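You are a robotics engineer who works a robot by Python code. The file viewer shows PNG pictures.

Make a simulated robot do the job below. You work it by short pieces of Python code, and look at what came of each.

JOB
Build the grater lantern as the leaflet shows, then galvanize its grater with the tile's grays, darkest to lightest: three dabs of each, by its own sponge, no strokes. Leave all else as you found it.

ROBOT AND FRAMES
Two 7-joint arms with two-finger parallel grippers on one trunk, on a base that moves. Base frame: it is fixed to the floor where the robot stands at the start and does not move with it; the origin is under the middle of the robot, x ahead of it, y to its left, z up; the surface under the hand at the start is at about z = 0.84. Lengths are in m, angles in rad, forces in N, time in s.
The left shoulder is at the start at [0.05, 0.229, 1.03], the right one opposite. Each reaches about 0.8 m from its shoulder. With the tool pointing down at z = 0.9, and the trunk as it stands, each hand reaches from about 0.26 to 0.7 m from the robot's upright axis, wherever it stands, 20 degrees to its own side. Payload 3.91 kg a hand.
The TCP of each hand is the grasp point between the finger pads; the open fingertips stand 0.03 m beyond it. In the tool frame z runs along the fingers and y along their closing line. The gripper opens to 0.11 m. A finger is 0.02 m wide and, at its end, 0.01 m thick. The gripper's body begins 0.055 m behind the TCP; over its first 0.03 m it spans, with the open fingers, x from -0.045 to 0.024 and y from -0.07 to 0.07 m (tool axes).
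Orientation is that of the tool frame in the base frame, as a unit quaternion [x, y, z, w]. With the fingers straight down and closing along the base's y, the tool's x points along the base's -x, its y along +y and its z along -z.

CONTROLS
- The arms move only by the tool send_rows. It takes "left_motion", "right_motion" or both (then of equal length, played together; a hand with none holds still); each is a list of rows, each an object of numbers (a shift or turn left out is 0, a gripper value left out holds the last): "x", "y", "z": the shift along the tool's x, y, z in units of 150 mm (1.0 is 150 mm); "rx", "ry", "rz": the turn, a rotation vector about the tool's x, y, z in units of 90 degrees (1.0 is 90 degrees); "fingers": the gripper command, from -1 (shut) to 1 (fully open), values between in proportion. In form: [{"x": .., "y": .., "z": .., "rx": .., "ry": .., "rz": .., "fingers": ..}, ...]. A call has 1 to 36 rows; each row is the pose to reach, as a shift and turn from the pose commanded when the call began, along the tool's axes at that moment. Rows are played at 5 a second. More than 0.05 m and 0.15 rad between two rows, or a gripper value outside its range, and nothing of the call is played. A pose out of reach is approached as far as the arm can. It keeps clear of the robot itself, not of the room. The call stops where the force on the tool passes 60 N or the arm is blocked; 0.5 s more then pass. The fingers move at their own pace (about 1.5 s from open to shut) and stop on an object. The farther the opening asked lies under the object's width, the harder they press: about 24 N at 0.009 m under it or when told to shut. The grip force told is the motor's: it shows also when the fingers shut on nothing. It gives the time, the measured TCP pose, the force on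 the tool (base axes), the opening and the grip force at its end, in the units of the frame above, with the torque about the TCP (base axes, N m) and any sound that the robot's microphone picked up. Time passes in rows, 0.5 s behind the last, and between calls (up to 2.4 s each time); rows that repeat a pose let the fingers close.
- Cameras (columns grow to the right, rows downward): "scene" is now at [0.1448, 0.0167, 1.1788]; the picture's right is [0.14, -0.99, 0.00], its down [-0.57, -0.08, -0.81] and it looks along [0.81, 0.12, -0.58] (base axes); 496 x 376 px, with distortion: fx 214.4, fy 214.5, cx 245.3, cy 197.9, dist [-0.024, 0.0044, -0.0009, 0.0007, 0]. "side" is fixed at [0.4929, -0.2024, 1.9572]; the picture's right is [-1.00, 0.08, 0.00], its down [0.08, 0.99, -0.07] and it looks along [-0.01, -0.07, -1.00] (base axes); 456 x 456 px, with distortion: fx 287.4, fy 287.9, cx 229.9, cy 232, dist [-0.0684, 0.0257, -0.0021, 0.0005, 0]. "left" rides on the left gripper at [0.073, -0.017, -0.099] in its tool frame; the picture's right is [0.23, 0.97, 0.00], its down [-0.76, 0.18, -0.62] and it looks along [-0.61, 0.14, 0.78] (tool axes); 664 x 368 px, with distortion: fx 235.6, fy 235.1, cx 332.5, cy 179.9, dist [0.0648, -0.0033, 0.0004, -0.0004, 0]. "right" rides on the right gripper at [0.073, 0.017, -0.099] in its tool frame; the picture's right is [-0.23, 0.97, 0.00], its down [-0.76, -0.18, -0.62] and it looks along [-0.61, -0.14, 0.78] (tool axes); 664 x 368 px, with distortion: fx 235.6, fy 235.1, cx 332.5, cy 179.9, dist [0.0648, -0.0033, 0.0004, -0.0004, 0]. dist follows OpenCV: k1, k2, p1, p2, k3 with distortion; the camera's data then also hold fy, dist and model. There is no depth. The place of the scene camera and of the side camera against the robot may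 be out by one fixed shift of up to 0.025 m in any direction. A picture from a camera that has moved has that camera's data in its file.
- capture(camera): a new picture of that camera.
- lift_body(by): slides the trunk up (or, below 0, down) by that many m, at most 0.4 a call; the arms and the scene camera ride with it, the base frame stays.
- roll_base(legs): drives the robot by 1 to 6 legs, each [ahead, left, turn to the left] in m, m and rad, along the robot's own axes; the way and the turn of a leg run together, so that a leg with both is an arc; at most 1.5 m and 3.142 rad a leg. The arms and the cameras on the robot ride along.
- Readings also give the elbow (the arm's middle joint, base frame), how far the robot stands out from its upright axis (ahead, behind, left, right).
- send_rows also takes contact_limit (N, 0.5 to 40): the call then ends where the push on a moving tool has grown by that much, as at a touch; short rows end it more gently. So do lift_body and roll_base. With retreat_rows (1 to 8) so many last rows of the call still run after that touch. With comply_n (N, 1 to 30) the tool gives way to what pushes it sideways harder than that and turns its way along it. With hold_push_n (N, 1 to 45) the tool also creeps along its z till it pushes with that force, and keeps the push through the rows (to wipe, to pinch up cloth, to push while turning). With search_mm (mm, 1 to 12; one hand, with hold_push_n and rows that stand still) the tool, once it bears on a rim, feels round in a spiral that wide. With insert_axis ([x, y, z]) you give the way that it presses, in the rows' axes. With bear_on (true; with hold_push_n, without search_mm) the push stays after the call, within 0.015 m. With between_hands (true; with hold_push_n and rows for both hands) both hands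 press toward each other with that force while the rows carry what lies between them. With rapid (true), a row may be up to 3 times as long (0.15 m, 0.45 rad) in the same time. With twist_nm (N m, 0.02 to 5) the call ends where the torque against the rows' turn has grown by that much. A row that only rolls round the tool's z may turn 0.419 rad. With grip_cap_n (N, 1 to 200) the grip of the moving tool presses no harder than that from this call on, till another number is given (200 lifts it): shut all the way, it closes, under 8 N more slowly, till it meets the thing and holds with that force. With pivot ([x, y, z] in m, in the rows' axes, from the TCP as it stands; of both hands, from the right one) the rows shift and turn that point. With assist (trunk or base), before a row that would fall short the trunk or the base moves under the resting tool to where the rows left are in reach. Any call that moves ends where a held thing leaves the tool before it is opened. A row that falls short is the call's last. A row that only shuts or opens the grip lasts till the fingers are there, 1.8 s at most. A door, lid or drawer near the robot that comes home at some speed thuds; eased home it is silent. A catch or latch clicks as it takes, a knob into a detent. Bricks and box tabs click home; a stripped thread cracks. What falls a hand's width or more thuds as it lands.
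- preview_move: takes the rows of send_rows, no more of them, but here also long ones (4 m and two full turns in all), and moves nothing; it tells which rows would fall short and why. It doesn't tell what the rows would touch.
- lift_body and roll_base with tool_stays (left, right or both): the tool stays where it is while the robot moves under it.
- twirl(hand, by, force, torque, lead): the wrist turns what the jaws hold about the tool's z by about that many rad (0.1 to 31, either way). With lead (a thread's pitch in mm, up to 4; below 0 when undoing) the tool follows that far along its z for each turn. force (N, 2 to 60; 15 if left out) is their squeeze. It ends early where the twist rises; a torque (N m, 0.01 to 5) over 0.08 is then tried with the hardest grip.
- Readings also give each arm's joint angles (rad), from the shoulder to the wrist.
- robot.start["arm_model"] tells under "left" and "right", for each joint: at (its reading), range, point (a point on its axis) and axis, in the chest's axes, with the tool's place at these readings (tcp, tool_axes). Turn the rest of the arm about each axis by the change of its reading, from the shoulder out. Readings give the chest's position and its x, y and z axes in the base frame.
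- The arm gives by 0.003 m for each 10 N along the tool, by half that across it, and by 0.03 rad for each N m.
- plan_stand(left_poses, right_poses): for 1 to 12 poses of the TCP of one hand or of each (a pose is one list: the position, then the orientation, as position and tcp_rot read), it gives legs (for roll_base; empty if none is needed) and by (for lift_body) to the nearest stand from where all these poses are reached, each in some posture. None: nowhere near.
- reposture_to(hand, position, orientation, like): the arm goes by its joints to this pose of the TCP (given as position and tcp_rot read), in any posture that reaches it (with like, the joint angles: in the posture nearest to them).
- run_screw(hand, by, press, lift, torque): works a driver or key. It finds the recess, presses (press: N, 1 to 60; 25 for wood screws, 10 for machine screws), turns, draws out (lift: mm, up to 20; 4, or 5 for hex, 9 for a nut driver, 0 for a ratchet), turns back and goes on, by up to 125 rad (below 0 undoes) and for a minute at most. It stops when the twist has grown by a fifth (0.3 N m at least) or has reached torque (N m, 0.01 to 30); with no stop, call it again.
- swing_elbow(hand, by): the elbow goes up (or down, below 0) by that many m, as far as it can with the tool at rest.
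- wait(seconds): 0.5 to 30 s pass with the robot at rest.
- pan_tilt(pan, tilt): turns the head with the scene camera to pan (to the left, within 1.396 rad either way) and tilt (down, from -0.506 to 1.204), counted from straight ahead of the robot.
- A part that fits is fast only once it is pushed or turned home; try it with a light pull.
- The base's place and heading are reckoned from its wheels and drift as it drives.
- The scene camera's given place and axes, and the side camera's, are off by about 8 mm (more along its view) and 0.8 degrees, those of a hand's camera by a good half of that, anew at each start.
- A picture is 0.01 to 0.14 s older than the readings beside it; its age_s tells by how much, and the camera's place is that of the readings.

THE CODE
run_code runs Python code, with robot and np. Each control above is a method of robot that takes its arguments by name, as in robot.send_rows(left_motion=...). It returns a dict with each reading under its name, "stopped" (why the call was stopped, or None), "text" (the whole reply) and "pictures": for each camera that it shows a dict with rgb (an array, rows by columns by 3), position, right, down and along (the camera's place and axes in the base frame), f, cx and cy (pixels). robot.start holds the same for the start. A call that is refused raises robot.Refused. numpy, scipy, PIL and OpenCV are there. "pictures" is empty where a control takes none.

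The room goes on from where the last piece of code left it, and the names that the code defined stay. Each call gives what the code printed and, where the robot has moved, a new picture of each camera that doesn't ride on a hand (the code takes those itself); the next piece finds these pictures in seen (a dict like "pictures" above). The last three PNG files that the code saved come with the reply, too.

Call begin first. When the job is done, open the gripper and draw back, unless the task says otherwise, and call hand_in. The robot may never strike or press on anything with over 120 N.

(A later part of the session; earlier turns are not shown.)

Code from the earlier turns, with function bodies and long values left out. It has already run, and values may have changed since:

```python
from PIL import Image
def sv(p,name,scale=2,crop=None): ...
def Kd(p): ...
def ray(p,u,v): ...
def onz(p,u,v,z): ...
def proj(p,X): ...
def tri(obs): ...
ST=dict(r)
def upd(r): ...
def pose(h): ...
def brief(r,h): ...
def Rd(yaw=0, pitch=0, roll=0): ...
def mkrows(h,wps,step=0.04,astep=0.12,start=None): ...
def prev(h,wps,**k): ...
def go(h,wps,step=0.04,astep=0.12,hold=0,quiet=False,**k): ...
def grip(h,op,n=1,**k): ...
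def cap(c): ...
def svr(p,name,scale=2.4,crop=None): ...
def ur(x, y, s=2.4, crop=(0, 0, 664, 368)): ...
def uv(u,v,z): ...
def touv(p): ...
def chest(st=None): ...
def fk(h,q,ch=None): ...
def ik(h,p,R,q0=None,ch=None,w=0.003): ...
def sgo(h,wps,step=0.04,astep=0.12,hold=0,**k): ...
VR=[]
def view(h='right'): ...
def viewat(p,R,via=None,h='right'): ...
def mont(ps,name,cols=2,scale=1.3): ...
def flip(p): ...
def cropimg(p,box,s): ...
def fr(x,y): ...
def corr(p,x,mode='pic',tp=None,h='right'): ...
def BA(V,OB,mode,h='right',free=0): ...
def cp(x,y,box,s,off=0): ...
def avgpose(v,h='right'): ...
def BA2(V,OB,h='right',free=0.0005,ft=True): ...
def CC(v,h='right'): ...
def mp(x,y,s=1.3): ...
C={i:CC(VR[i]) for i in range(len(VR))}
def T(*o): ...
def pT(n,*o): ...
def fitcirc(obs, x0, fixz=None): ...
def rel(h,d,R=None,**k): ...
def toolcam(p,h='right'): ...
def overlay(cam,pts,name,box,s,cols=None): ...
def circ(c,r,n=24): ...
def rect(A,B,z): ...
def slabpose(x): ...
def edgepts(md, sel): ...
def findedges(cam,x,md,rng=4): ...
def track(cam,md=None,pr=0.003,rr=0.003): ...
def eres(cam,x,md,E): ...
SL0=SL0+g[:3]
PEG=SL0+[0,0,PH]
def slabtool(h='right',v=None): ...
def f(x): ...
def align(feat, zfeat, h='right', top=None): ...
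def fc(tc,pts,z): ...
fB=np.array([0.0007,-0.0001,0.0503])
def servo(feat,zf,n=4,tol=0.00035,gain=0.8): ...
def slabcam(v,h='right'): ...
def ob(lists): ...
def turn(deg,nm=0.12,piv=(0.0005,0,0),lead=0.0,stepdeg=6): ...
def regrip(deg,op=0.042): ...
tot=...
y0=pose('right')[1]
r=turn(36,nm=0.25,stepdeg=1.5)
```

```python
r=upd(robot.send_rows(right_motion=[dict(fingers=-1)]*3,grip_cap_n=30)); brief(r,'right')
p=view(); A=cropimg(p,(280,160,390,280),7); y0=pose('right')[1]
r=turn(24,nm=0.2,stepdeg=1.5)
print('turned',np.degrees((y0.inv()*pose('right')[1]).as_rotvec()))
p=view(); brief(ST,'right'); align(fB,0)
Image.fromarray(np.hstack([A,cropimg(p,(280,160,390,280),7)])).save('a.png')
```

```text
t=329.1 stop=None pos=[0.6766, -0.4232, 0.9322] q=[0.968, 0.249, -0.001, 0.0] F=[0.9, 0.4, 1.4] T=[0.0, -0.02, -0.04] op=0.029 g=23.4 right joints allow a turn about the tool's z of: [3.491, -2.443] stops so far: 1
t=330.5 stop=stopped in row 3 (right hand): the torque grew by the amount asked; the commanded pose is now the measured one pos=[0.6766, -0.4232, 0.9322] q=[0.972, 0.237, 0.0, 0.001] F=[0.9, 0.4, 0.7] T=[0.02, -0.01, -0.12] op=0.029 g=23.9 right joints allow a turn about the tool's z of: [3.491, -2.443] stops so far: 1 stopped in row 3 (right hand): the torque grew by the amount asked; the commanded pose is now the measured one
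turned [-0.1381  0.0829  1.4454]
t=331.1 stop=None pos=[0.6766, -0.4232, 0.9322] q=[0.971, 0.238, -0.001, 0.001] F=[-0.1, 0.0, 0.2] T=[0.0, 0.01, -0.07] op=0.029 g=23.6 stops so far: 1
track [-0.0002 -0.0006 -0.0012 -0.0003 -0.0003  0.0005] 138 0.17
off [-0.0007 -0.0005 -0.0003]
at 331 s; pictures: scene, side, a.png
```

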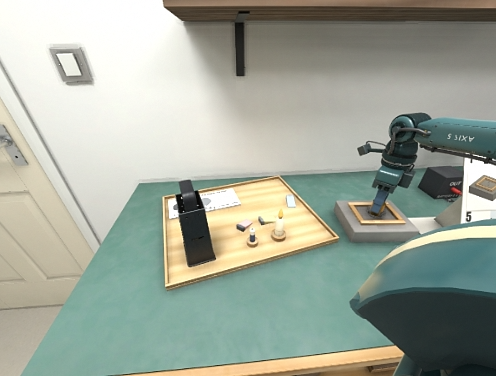

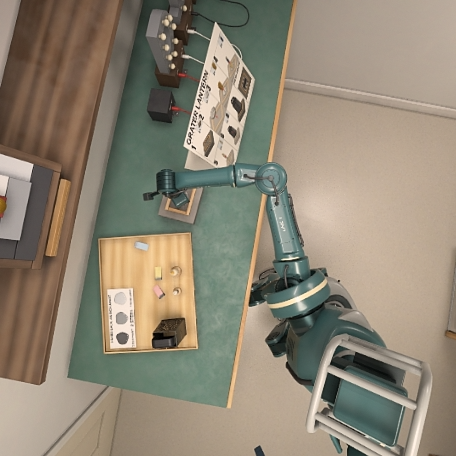

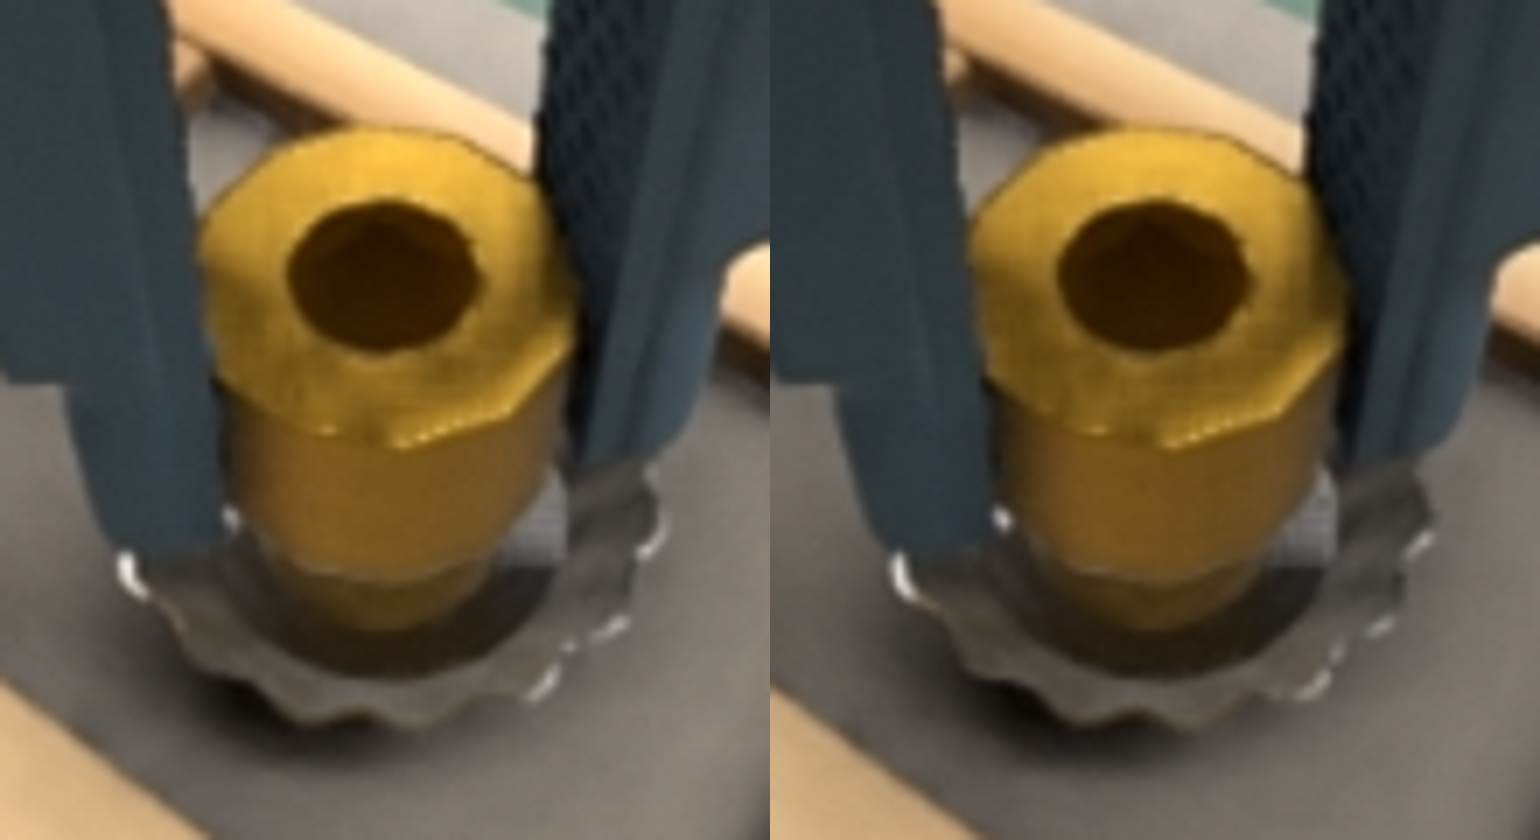

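```python
grip('right',0.045,n=4)
rel('right',[0,0,0.045],step=0.01)
p=view(); n1=len(VR)-1
sgo('right',[(uv(0.75,-0.2,1.02),Rd(-90,0)),(uv(0.72,0.0,1.02),Rd(-30,0)),(uv(0.7195,0.1032,1.0),Rd(-14,0))])
view()
sgo('right',[(uv(0.7195,0.1032,0.94),Rd(-14,0))],step=0.015,contact_limit=4); print(touv(np.array(ST['right_elbow'])))
view()
cell=uv(0.7195,0.1032,0.897)
A=overlay(CC(VR[-1]),[circ(cell,0.007,12),circ(cell-[0,0,0.05],0.007,12)],None,(280,170,390,300),7)
o,R,t,Rt=slabtool(v=VR[n1])
B=overlay(CC(VR[n1]),[circ(o+[0,0,0.0402],0.0075,12)],None,(280,170,390,300),7)
Image.fromarray(np.hstack([A,B])).save('a.png')
```

```text
t=332.2 stop=None pos=[0.6766, -0.4232, 0.9322] q=[0.971, 0.238, -0.001, 0.001] F=[-0.6, -0.2, -0.4] T=[-0.02, 0.01, -0.01] op=0.0452 g=0.1 right joints allow a turn about the tool's z of: [3.491, -2.443] stops so far: 1
t=333.6 stop=None pos=[0.6765, -0.4226, 0.9766] q=[0.971, 0.238, 0.0, 0.001] F=[0.3, 0.1, -0.1] T=[0.03, 0.01, -0.01] op=0.0452 g=0.1 right joints allow a turn about the tool's z of: [3.491, -2.443] stops so far: 1
t=338.9 stop=None pos=[0.7212, -0.0739, 1.0012] q=[0.121, 0.993, -0.002, -0.001] F=[-0.4, -0.2, -1.0] T=[0.02, -0.02, 0.0] op=0.0452 g=0.0 right joints allow a turn about the tool's z of: [4.887, -1.047] stops so far: 1
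t=342.3 stop=None pos=[0.7245, -0.0735, 0.9395] q=[0.122, 0.993, -0.001, -0.001] F=[0.1, 0.1, -0.6] T=[-0.01, -0.01, 0.0] op=0.0452 g=0.1 right joints allow a turn about the tool's z of: [4.887, -1.047] stops so far: 1
[ 0.6096 -0.1717  1.0771]
track [-0.0005 -0.     -0.0004 -0.0008  0.      0.0009] 194 0.22
at 343 s; pictures: scene, side, a.png
```

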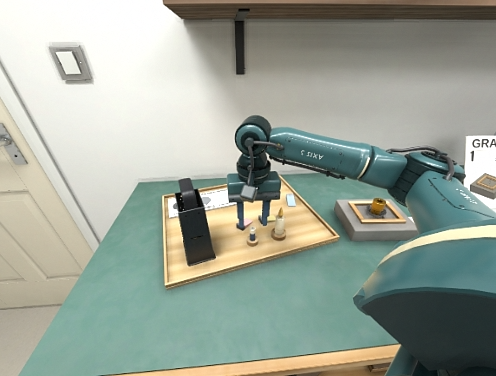

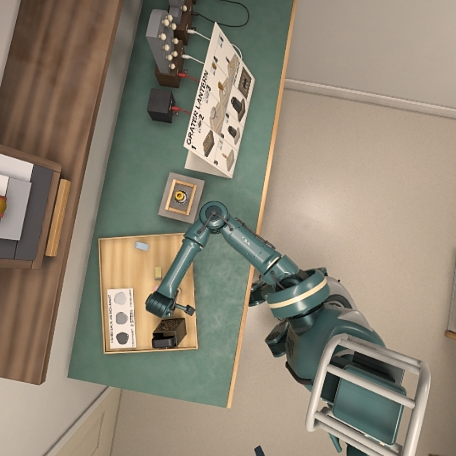

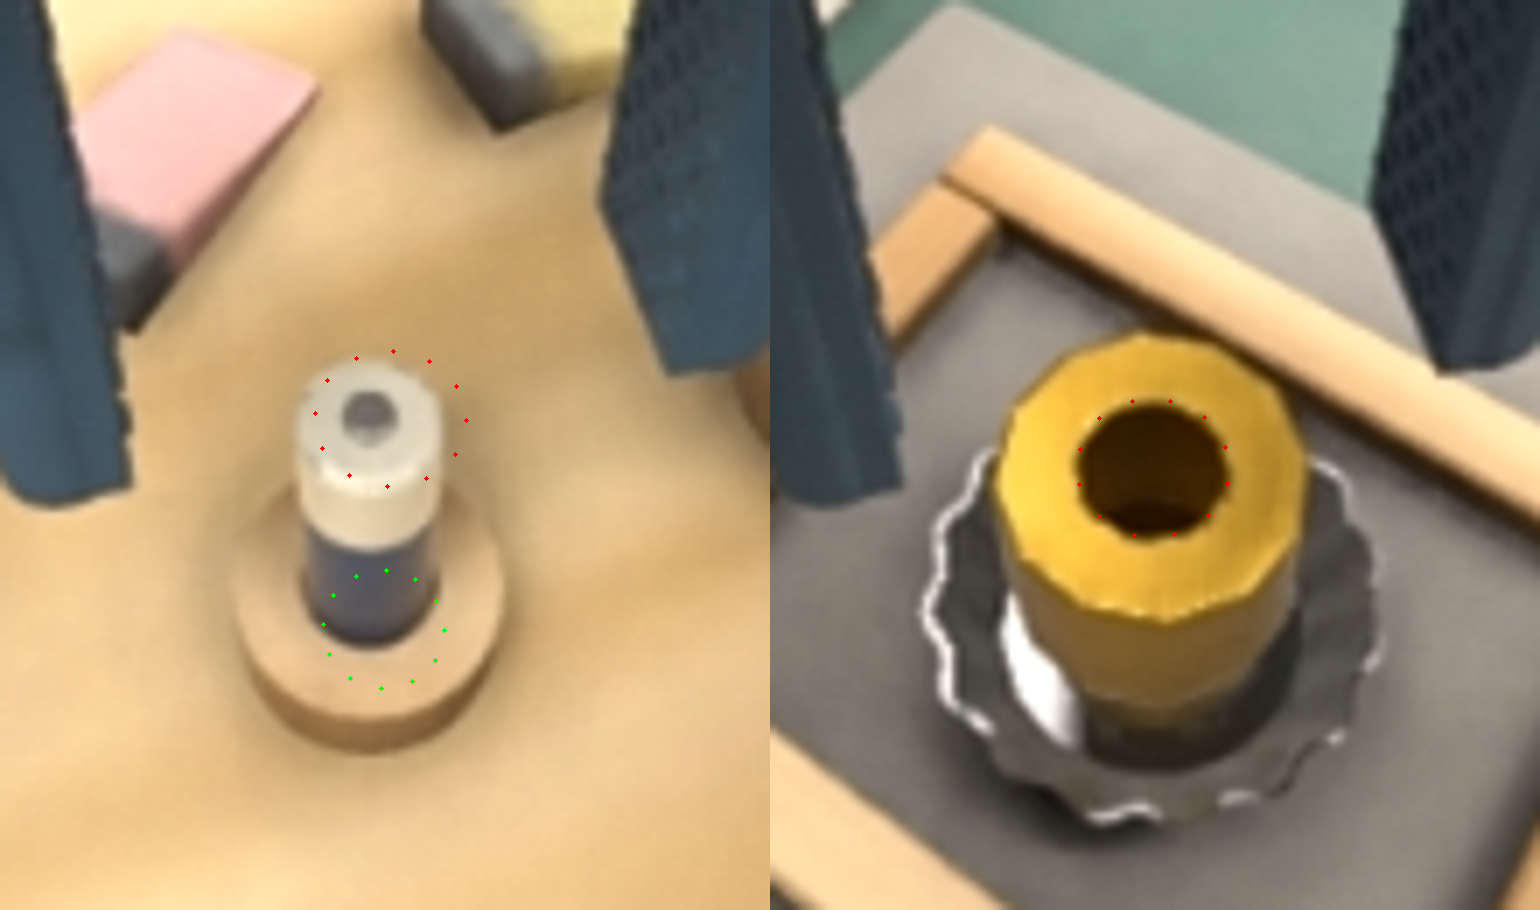

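```python
for i in range(len(VR)): C[i]=CC(VR[i])
n=len(VR)-1
cell=pT('cell',(7,mp(1233,375)),(9,mp(1636,891)),(21,mp(1379,359)),(22,mp(597,867)),(24,ur(494,482)),(n,cp(370,417,(280,170),7)))
cell=onz(C[n],*cp(370,417,(280,170),7),cell[2]); print(touv(cell))
sgo('right',[([*cell[:2],0.935],Rd(-14,0)),([*cell[:2],0.906],Rd(-14,0))],step=0.006,contact_limit=4)
p=view()
overlay(CC(VR[-1]),[circ(cell,0.0025,8),circ(cell-[0,0,0.002],0.007,12),circ([*cell[:2],0.856],0.007,12)],'a.png',(280,160,390,290),7);
```

```text
cell [0.7202 0.1048 0.8955] [0.0018, 0.0021, 0.001, 0.0013, 0.0018, 0.0005]
[0.7207 0.1048 0.8955]
t=344.6 stop=None pos=[0.726, -0.0726, 0.906] q=[0.122, 0.992, 0.003, 0.001] F=[-0.2, -0.4, 0.0] T=[-0.01, 0.01, -0.01] op=0.0452 g=0.0 right joints allow a turn about the tool's z of: [4.887, -1.047] stops so far: 1
at 345 s; pictures: scene, side, a.png
```

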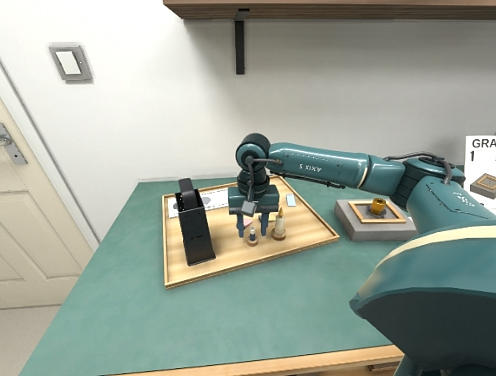

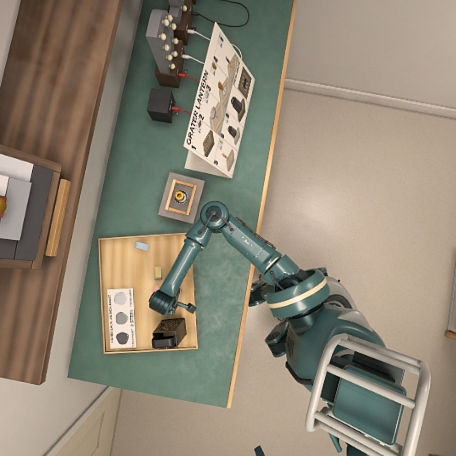

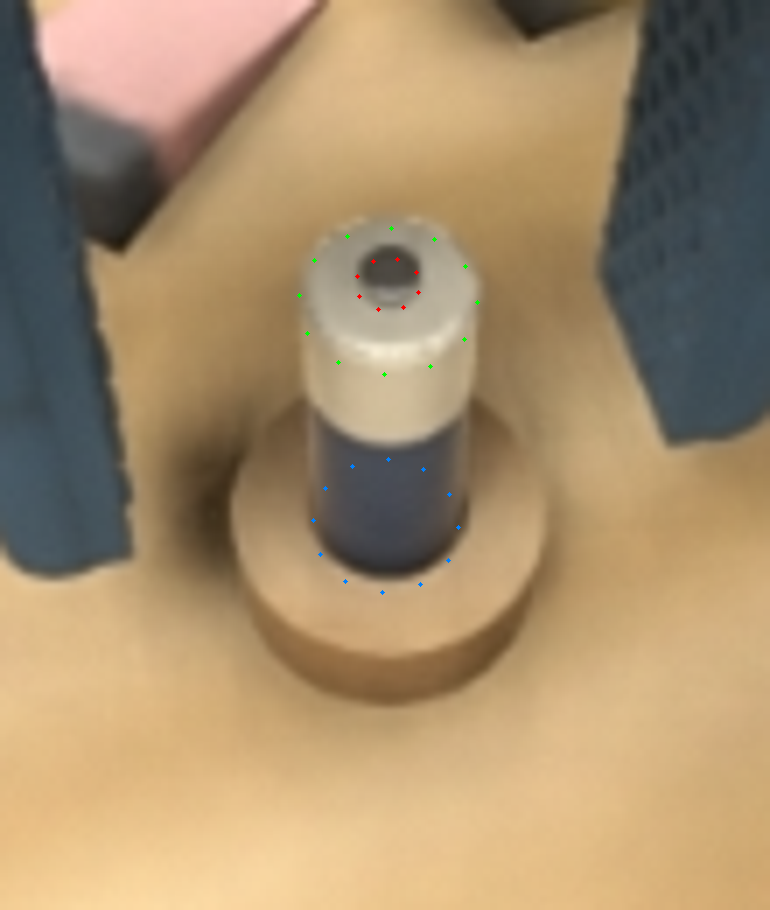

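```python
grip('right',0.0,n=3,grip_cap_n=18)
p=view(); brief(ST,'right'); zC0=pose('right')[0][2]; A=cropimg(p,(290,160,380,300),7); nC0=len(VR)-1
rel('right',[0,0,0.022],step=0.002,contact_limit=5)
p=view(); B=cropimg(p,(290,160,380,300),7); pC1=p
Image.fromarray(np.hstack([A,B])).save('a.png')
```

```text
t=346.8 stop=None pos=[0.726, -0.0727, 0.9059] q=[0.122, 0.992, 0.003, 0.001] F=[-0.1, -0.4, 0.1] T=[-0.01, 0.0, -0.01] op=0.0134 g=14.8 right joints allow a turn about the tool's z of: [4.887, -1.047] stops so far: 1
t=347.4 stop=None pos=[0.726, -0.0727, 0.9059] q=[0.122, 0.992, 0.003, 0.001] F=[-0.2, 0.7, -0.8] T=[0.03, 0.05, -0.02] op=0.0134 g=15.2 stops so far: 1
t=350.1 stop=None pos=[0.7255, -0.0722, 0.9284] q=[0.122, 0.992, 0.004, 0.001] F=[-0.1, 0.7, 0.1] T=[0.03, -0.01, -0.02] op=0.0134 g=15.0 right joints allow a turn about the tool's z of: [4.887, -1.047] stops so far: 1
at 351 s; pictures: scene, side, a.png
```

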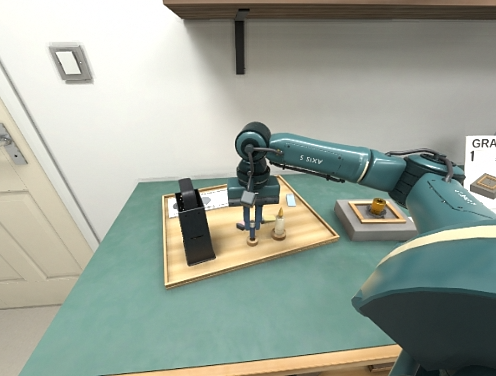

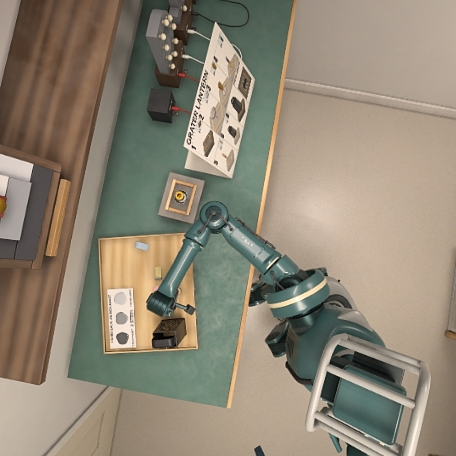

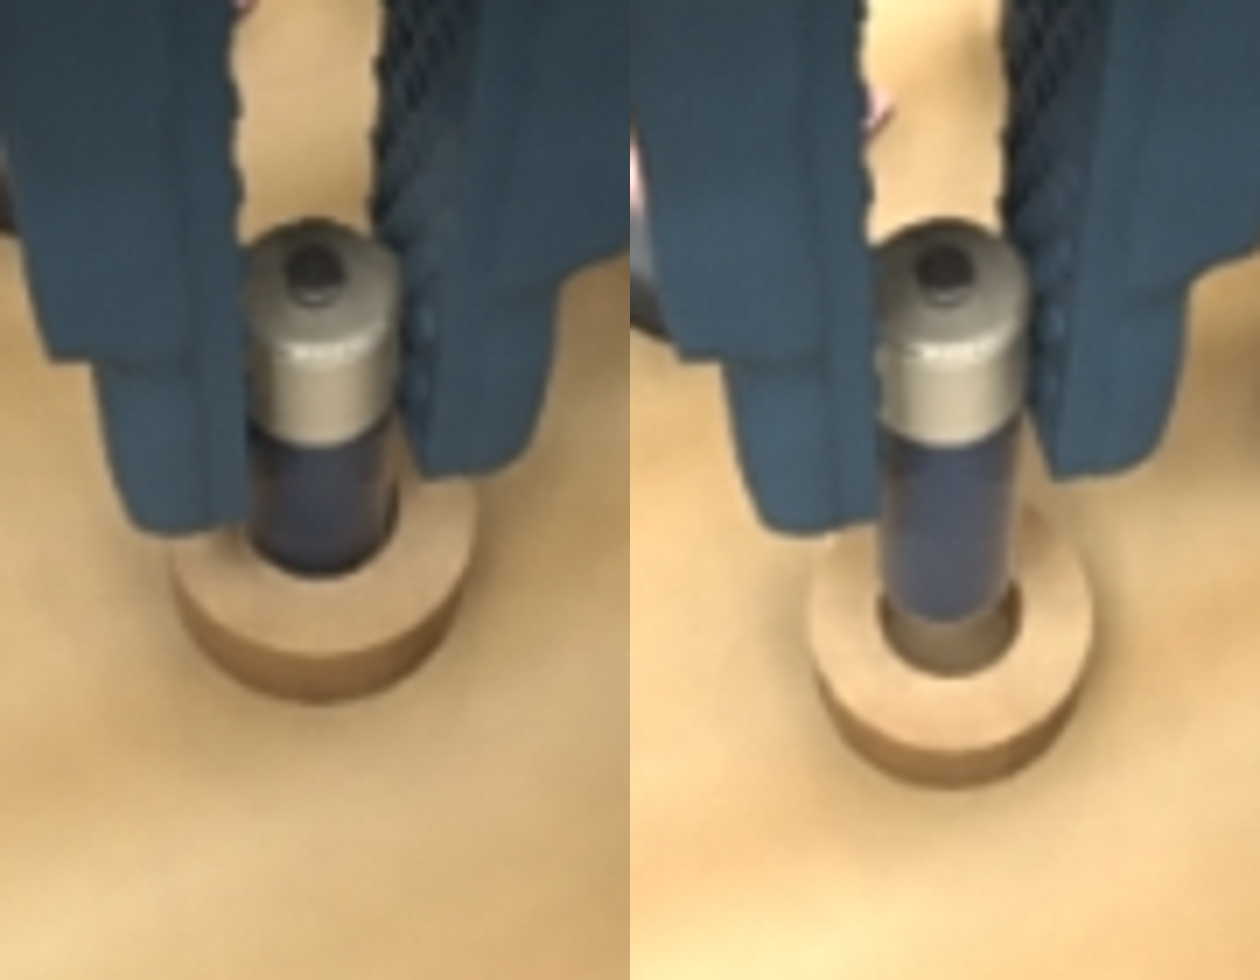

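```python
tc=toolcam(pC1); bx=(290,160)
for z_ in (0.008,0.0095,0.011): print('nub',onz(tc,*cp(945,270,bx,7,630),z_))
bot=[(883,565),(892,597),(915,616),(945,623),(975,616),(1000,595),(1012,560)]
for z_ in (0.058,0.0595,0.061): print('bot',z_,*fc(tc,[cp(*q,bx,7,630) for q in bot],z_), onz(tc,*cp(945,623,bx,7,630),z_))
RS=Rd(-110,0)
sgo('right',[([*cell[:2],1.02],Rd(-14,0)),(uv(0.74,-0.05,1.03),Rd(-50,0)),([*PEG[:2],1.02],RS),([*PEG[:2],0.995],RS)],step=0.025)
print(touv(np.array(ST['right_elbow'])))
```

```text
nub [0.0014 0.0001 0.008 ]
nub [ 0.0003 -0.0001  0.0095]
nub [-0.0008 -0.0004  0.011 ]
bot 0.058 [ 0.0012 -0.0006  0.0065] 0.00010213659484116325 [0.0074 0.001  0.058 ]
bot 0.0595 [ 0.0005 -0.0008  0.0065] 0.00010314362735159852 [0.0068 0.0009 0.0595]
bot 0.061 [-0.0003 -0.001   0.0066] 0.00010415065986209395 [0.0061 0.0007 0.061 ]
t=355.4 stop=None pos=[0.6765, -0.4221, 0.9935] q=[0.817, 0.576, -0.002, 0.0] F=[-0.2, 0.5, -0.2] T=[0.02, 0.0, 0.01] op=0.0134 g=14.8 right joints allow a turn about the tool's z of: [4.189, -1.745] stops so far: 1
[ 0.4636 -0.2947  1.1516]
at 355 s; pictures: scene, side
```

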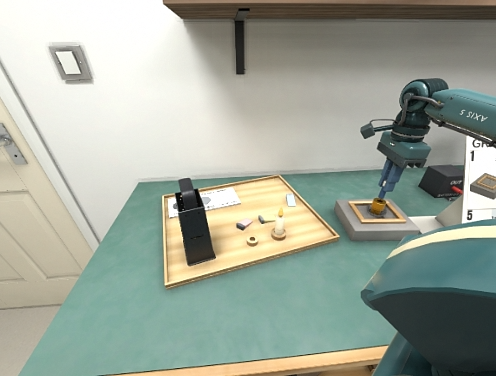

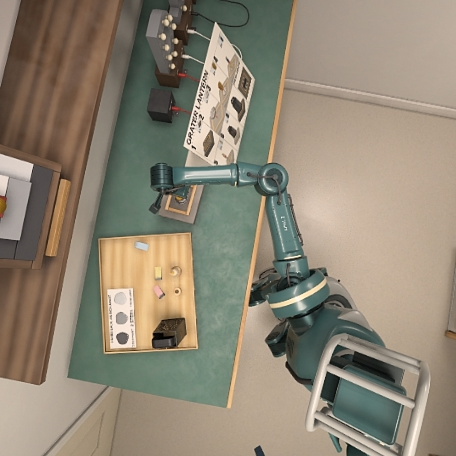

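```python
fC=np.array([0.0003,-0.0006,0.0597])
servo(fC,0.0402+0.002,n=6,tol=0.0003)
o,R,t,Rt=slabtool()
overlay(CC(VR[-1]),[circ(o+[0,0,0.0402],0.0075,16),circ(t+Rt.apply(fC),0.0067,16)],'a.png',(290,180,380,290),10);
```

```text
track [-0.0005 -0.0004  0.0003 -0.0001  0.0002  0.0011] 186 0.21
off [ 0.0005 -0.0011 -0.0092]
track [-0.0005 -0.0003 -0.0011 -0.0003  0.0003  0.0008] 185 0.14
off [ 0.0004  0.0003 -0.0009]
track [-0.0004 -0.0002 -0.0005  0.      0.0001  0.0011] 183 0.21
off [-0.0007 -0.0006  0.0002]
track [ 0.0001 -0.001  -0.0005 -0.0002  0.0002  0.001 ] 180 0.15
off [0.0004 0.0003 0.0002]
track [-0.0002 -0.0006  0.0006 -0.0002 -0.      0.0005] 183 0.16
off [-0.0006  0.0004  0.0005]
track [-0.0006 -0.0009  0.0002 -0.      0.0003  0.0006] 185 0.16
off [ 0.0003 -0.0007 -0.0007]
track [-0.0006 -0.0009  0.0002 -0.      0.0003  0.0006] 185 0.16
at 361 s; pictures: scene, side, a.png
```

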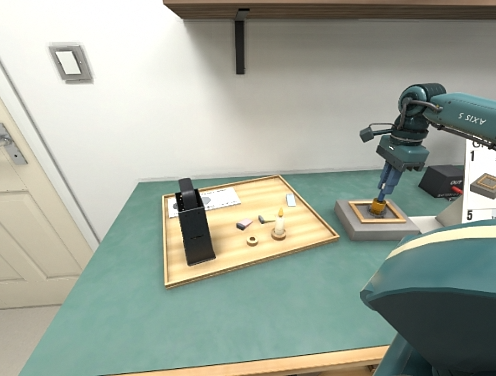

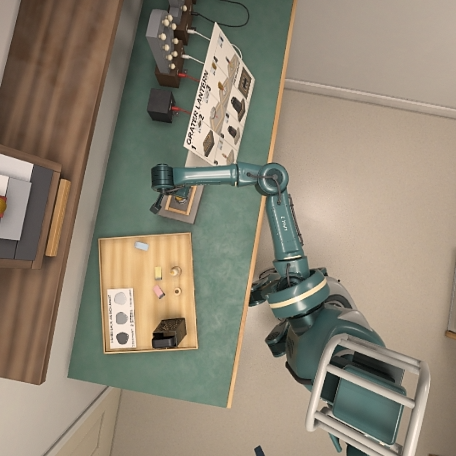

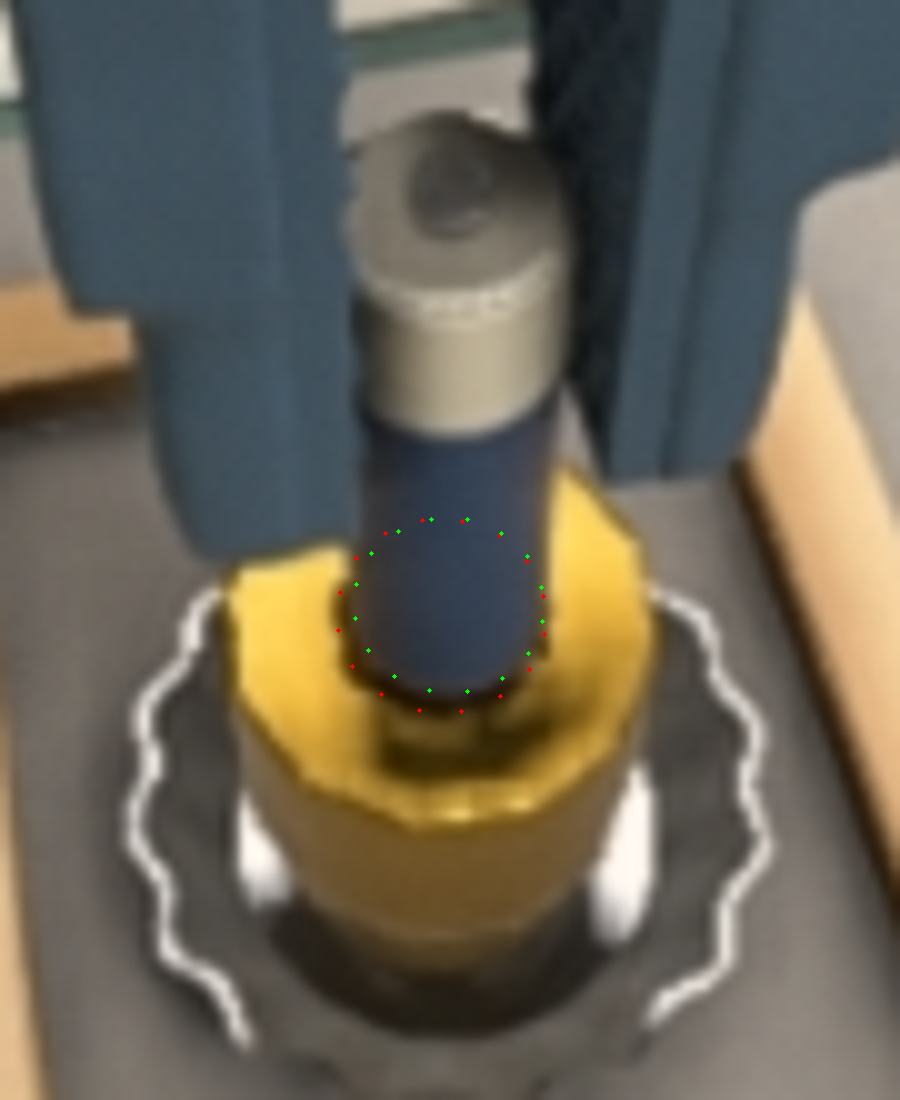

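```python
d=align(fC,0.0402+0.002); p0=pose('right')[0]; Rt=pose('right')[1]
go('right',[(p0+[d[0]*.6,d[1]*.6,-0.001],Rt),(p0+[d[0]*.6,d[1]*.6,-0.009],Rt)],step=0.001,contact_limit=3)
view(); brief(ST,'right'); align(fC,0.0402)
o,R,t,Rt=slabtool()
overlay(CC(VR[-1]),[circ(o+[0,0,0.0402],0.0075,16),circ(t+Rt.apply(fC),0.0067,16)],'a.png',(290,180,380,290),8);
```

```text
track [-0.0006 -0.0009  0.0002 -0.      0.0003  0.0006] 185 0.16
off [ 0.0003 -0.0007 -0.0007]
t=363.9 stop=None pos=[0.6766, -0.4239, 0.9755] q=[0.817, 0.576, -0.002, 0.0] F=[-0.4, 0.0, 0.7] T=[0.02, 0.0, 0.0] op=0.0134 g=15.3 right joints allow a turn about the tool's z of: [4.189, -1.745] stops so far: 1
t=364.4 stop=None pos=[0.6767, -0.4238, 0.9754] q=[0.817, 0.576, -0.002, 0.0] F=[-0.8, 0.8, -0.3] T=[-0.01, 0.05, -0.04] op=0.0134 g=15.0 stops so far: 1
track [-0.0001 -0.0008 -0.001  -0.0002  0.0001  0.0005] 177 0.19
off [ 0.0005 -0.      0.0061]
track [-0.0001 -0.0008 -0.001  -0.0002  0.0001  0.0005] 177 0.19
at 364 s; pictures: scene, side, a.png
```

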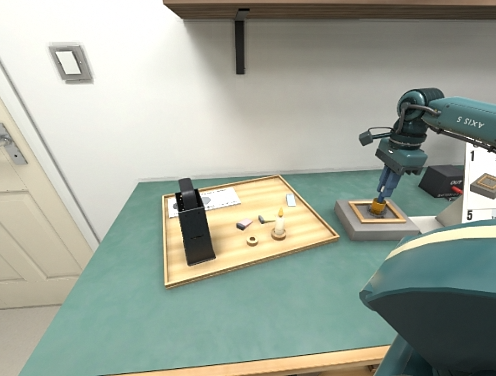

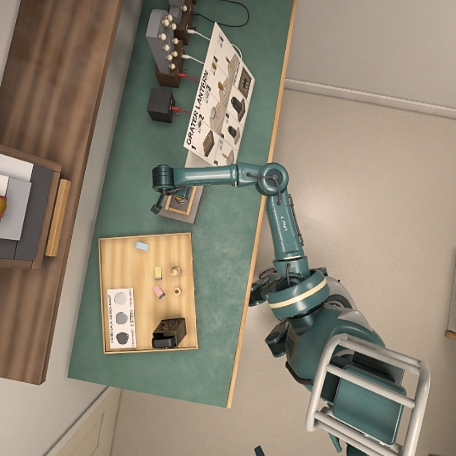

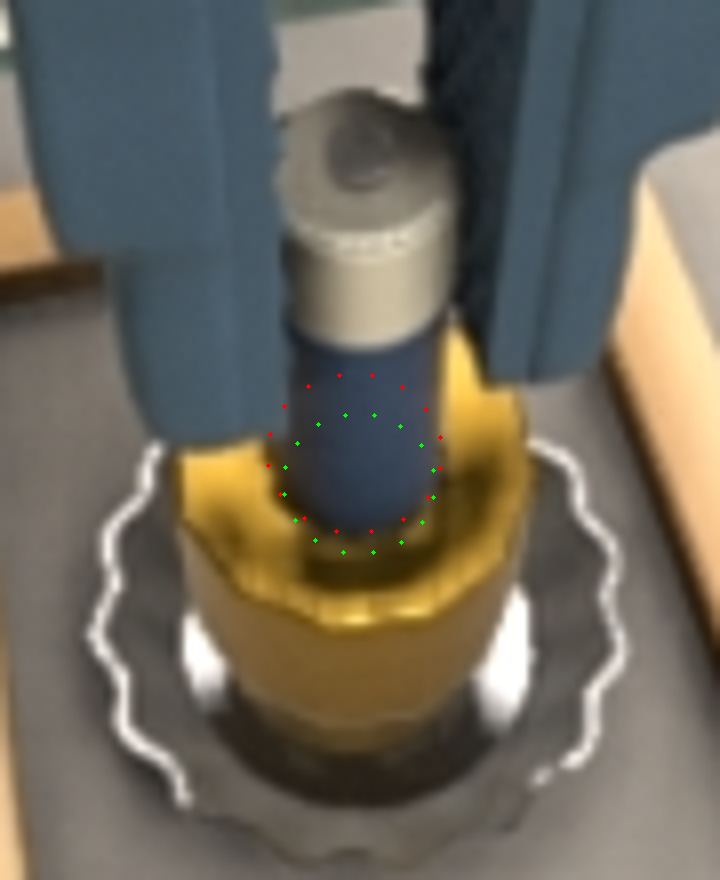

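```python
rel('right',[0.0002,0,-0.022],step=0.001,contact_limit=5)
view(); brief(ST,'right'); align(fC,0.0402)
o,R,t,Rt=slabtool()
overlay(CC(VR[-1]),[circ(o+[0,0,0.0402],0.0075,16)],'a.png',(290,170,380,280),8);
```

```text
t=369.4 stop=stopped in row 22 (right hand): the force on the tool changed by as much as was asked; the commanded pose now lies on the row's line, as far along as the tool got pos=[0.6767, -0.4238, 0.9591] q=[0.817, 0.576, -0.002, 0.0] F=[-0.5, 0.3, 0.9] T=[0.01, 0.04, 0.01] op=0.0134 g=14.9 right joints allow a turn about the tool's z of: [4.189, -1.745] stops so far: 1 stopped in row 22 (right hand): the force on the tool changed by as much as was asked; the commanded pose now lies on the row's line, as far along as the tool got
t=369.9 stop=None pos=[0.6767, -0.4239, 0.9591] q=[0.817, 0.576, -0.002, 0.0] F=[0.0, -0.2, 0.4] T=[0.01, 0.0, 0.02] op=0.0134 g=15.6 stops so far: 1
track [-0.0003 -0.0007 -0.0003 -0.0004  0.0006  0.0008] 187 0.17
off [ 0.0001 -0.      0.0228]
track [-0.0003 -0.0007 -0.0003 -0.0004  0.0006  0.0008] 187 0.17
at 370 s; pictures: scene, side, a.png
```

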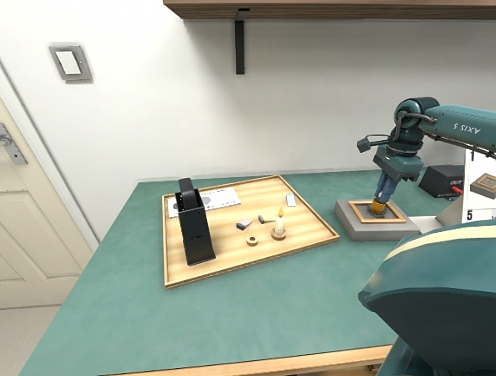

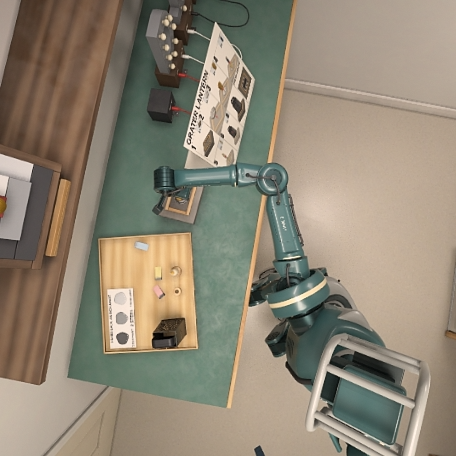

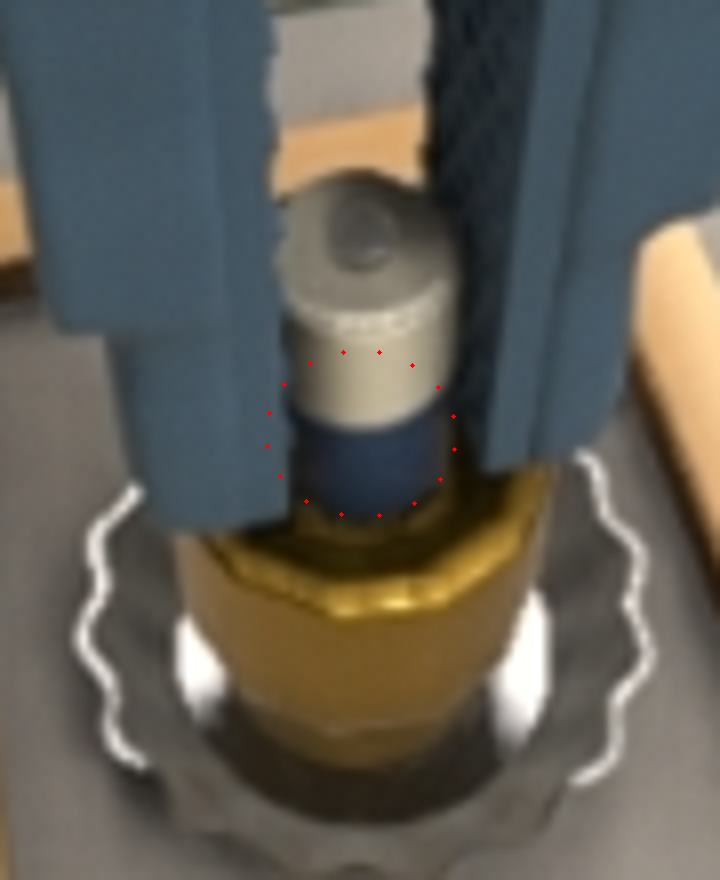

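```python
r=upd(robot.send_rows(right_motion=[dict(z=0)]*10,hold_push_n=8)); brief(r,'right')
view(); brief(ST,'right'); align(fC,0.0402)
grip('right',0.035,n=4)
rel('right',[0,0,0.04],step=0.008)
grip('right',0.06,n=3)
n0=len(VR); view()
viewat(uv(0.76,-0.2,1.0),Rd(-110,15))
viewat(uv(0.72,-0.235,1.0),Rd(-30,5),via=[(uv(0.74,-0.22,1.01),Rd(-70,10))])
ims=[];bs=[];cs=[]
for v in VR[n0:]:
    c=slabcam(v); q=fr(*proj(c,SL0+[0,0,0.04])[0]); b=(int(q[0])-40,int(q[1])-60); bs.append(b); cs.append(c)
    ims.append(overlay(c,[circ(SL0+[0,0,0.0402],0.0075,12),circ(SL0+[0,0,0.0665],0.007,12)],None,(*b,b[0]+80,b[1]+120),7))
Image.fromarray(np.hstack(ims)).save('a.png')
```

```text
t=372.0 stop=None pos=[0.6765, -0.4238, 0.959] q=[0.818, 0.575, 0.0, 0.003] F=[-0.6, -1.6, 7.9] T=[-0.01, 0.01, 0.03] op=0.0134 g=15.3 right joints allow a turn about the tool's z of: [4.189, -1.745] stops so far: 1
t=372.5 stop=None pos=[0.6765, -0.4238, 0.959] q=[0.818, 0.575, 0.0, 0.003] F=[-0.8, -0.5, 7.5] T=[-0.03, 0.03, 0.02] op=0.0134 g=14.2 stops so far: 1
track [-0.0003 -0.0007 -0.0006 -0.0008  0.0005  0.0002] 179 0.17
off [ 0.0001 -0.0001  0.0228]
t=374.7 stop=None pos=[0.6768, -0.4239, 0.9591] q=[0.817, 0.576, -0.001, -0.001] F=[0.3, 0.9, -0.2] T=[-0.02, 0.01, 0.0] op=0.0356 g=0.0 right joints allow a turn about the tool's z of: [4.189, -1.745] stops so far: 1
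t=376.4 stop=None pos=[0.6779, -0.4221, 0.9946] q=[0.817, 0.576, -0.001, -0.001] F=[0.1, -0.6, 0.1] T=[-0.03, 0.03, 0.01] op=0.0356 g=0.1 right joints allow a turn about the tool's z of: [4.189, -1.745] stops so far: 1
t=377.5 stop=None pos=[0.6779, -0.4221, 0.9946] q=[0.817, 0.576, -0.001, -0.001] F=[0.7, 0.8, -0.4] T=[-0.01, -0.01, 0.01] op=0.0604 g=0.1 right joints allow a turn about the tool's z of: [4.189, -1.745] stops so far: 1
91 [ 0.7599 -0.2007  1.0015] elbow [ 0.4921 -0.2809  1.1466] [1.148, 1.758, -1.028, 1.635, -1.705, 1.836, -1.002]
92 [ 0.7186 -0.2354  0.9983] elbow [ 0.4144 -0.3053  1.1652] [1.25, 2.044, -1.187, 1.731, -1.463, 1.566, -2.538]
at 383 s; pictures: scene, side, a.png
```

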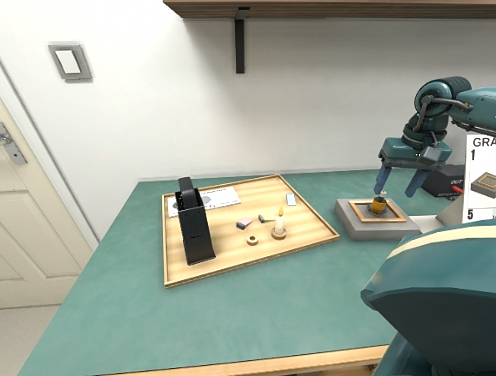

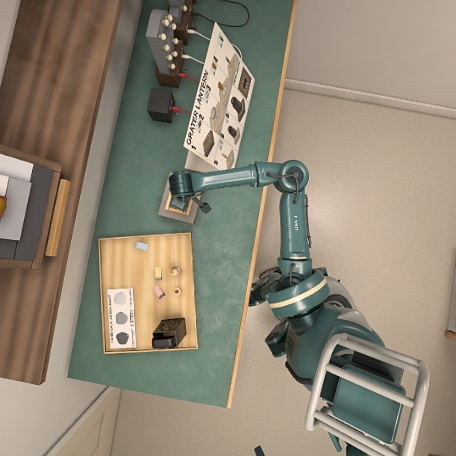

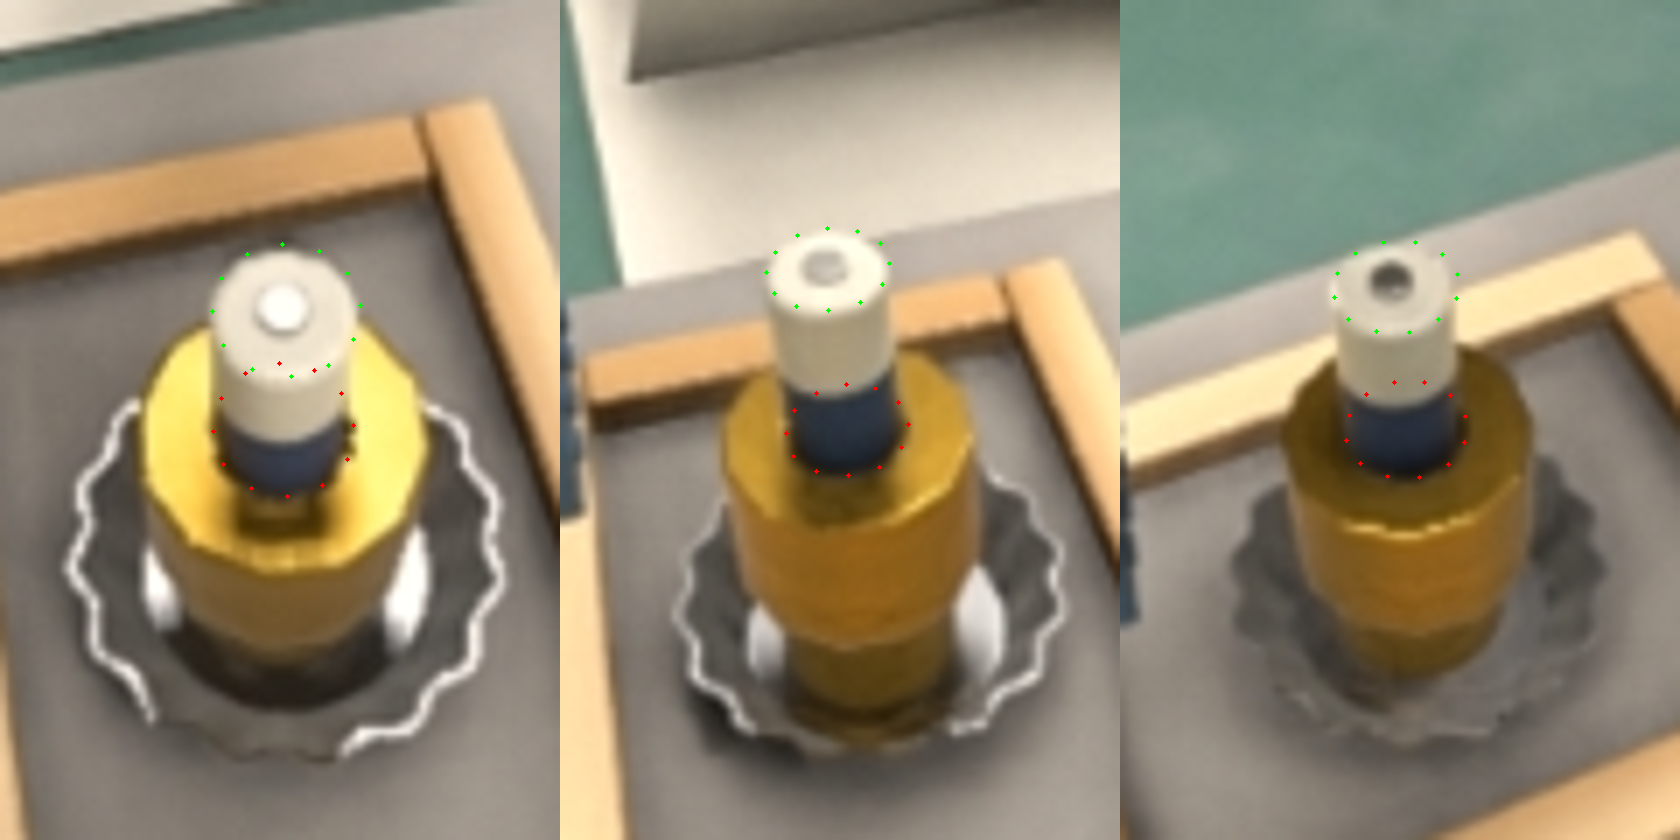

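```python
sgo('right',[(uv(0.73,-0.2,1.03),Rd(-30,0)),(uv(0.72,0.03,1.03),Rd(-14,0))])
view(); n0=len(VR)-1
sgo('right',[(uv(0.737,0.0305,0.99),Rd(-14,0)),(uv(0.737,0.0305,0.955),Rd(-14,0))],step=0.01,contact_limit=4)
view()
can=uv(0.7371,0.0303,0.9431)
Image.fromarray(np.hstack([overlay(CC(v),[[can],circ([*can[:2],0.915],0.012,12),circ([*can[:2],0.856],0.012,12)],None,(280,y,390,y+150),7) for v,y in zip(VR[n0:],(170,140))])).save('a.png')
```

```text
t=385.0 stop=None pos=[0.7057, -0.1443, 1.0312] q=[0.121, 0.993, -0.002, 0.0] F=[0.3, -0.2, -0.3] T=[0.02, -0.02, -0.02] op=0.0604 g=0.1 right joints allow a turn about the tool's z of: [4.887, -0.873] stops so far: 1
t=389.2 stop=None pos=[0.7223, -0.1478, 0.9549] q=[0.121, 0.993, -0.001, 0.0] F=[0.6, 0.0, -0.8] T=[0.02, 0.02, 0.0] op=0.0604 g=0.1 right joints allow a turn about the tool's z of: [5.061, -0.873] stops so far: 1
at 390 s; pictures: scene, side, a.png
```

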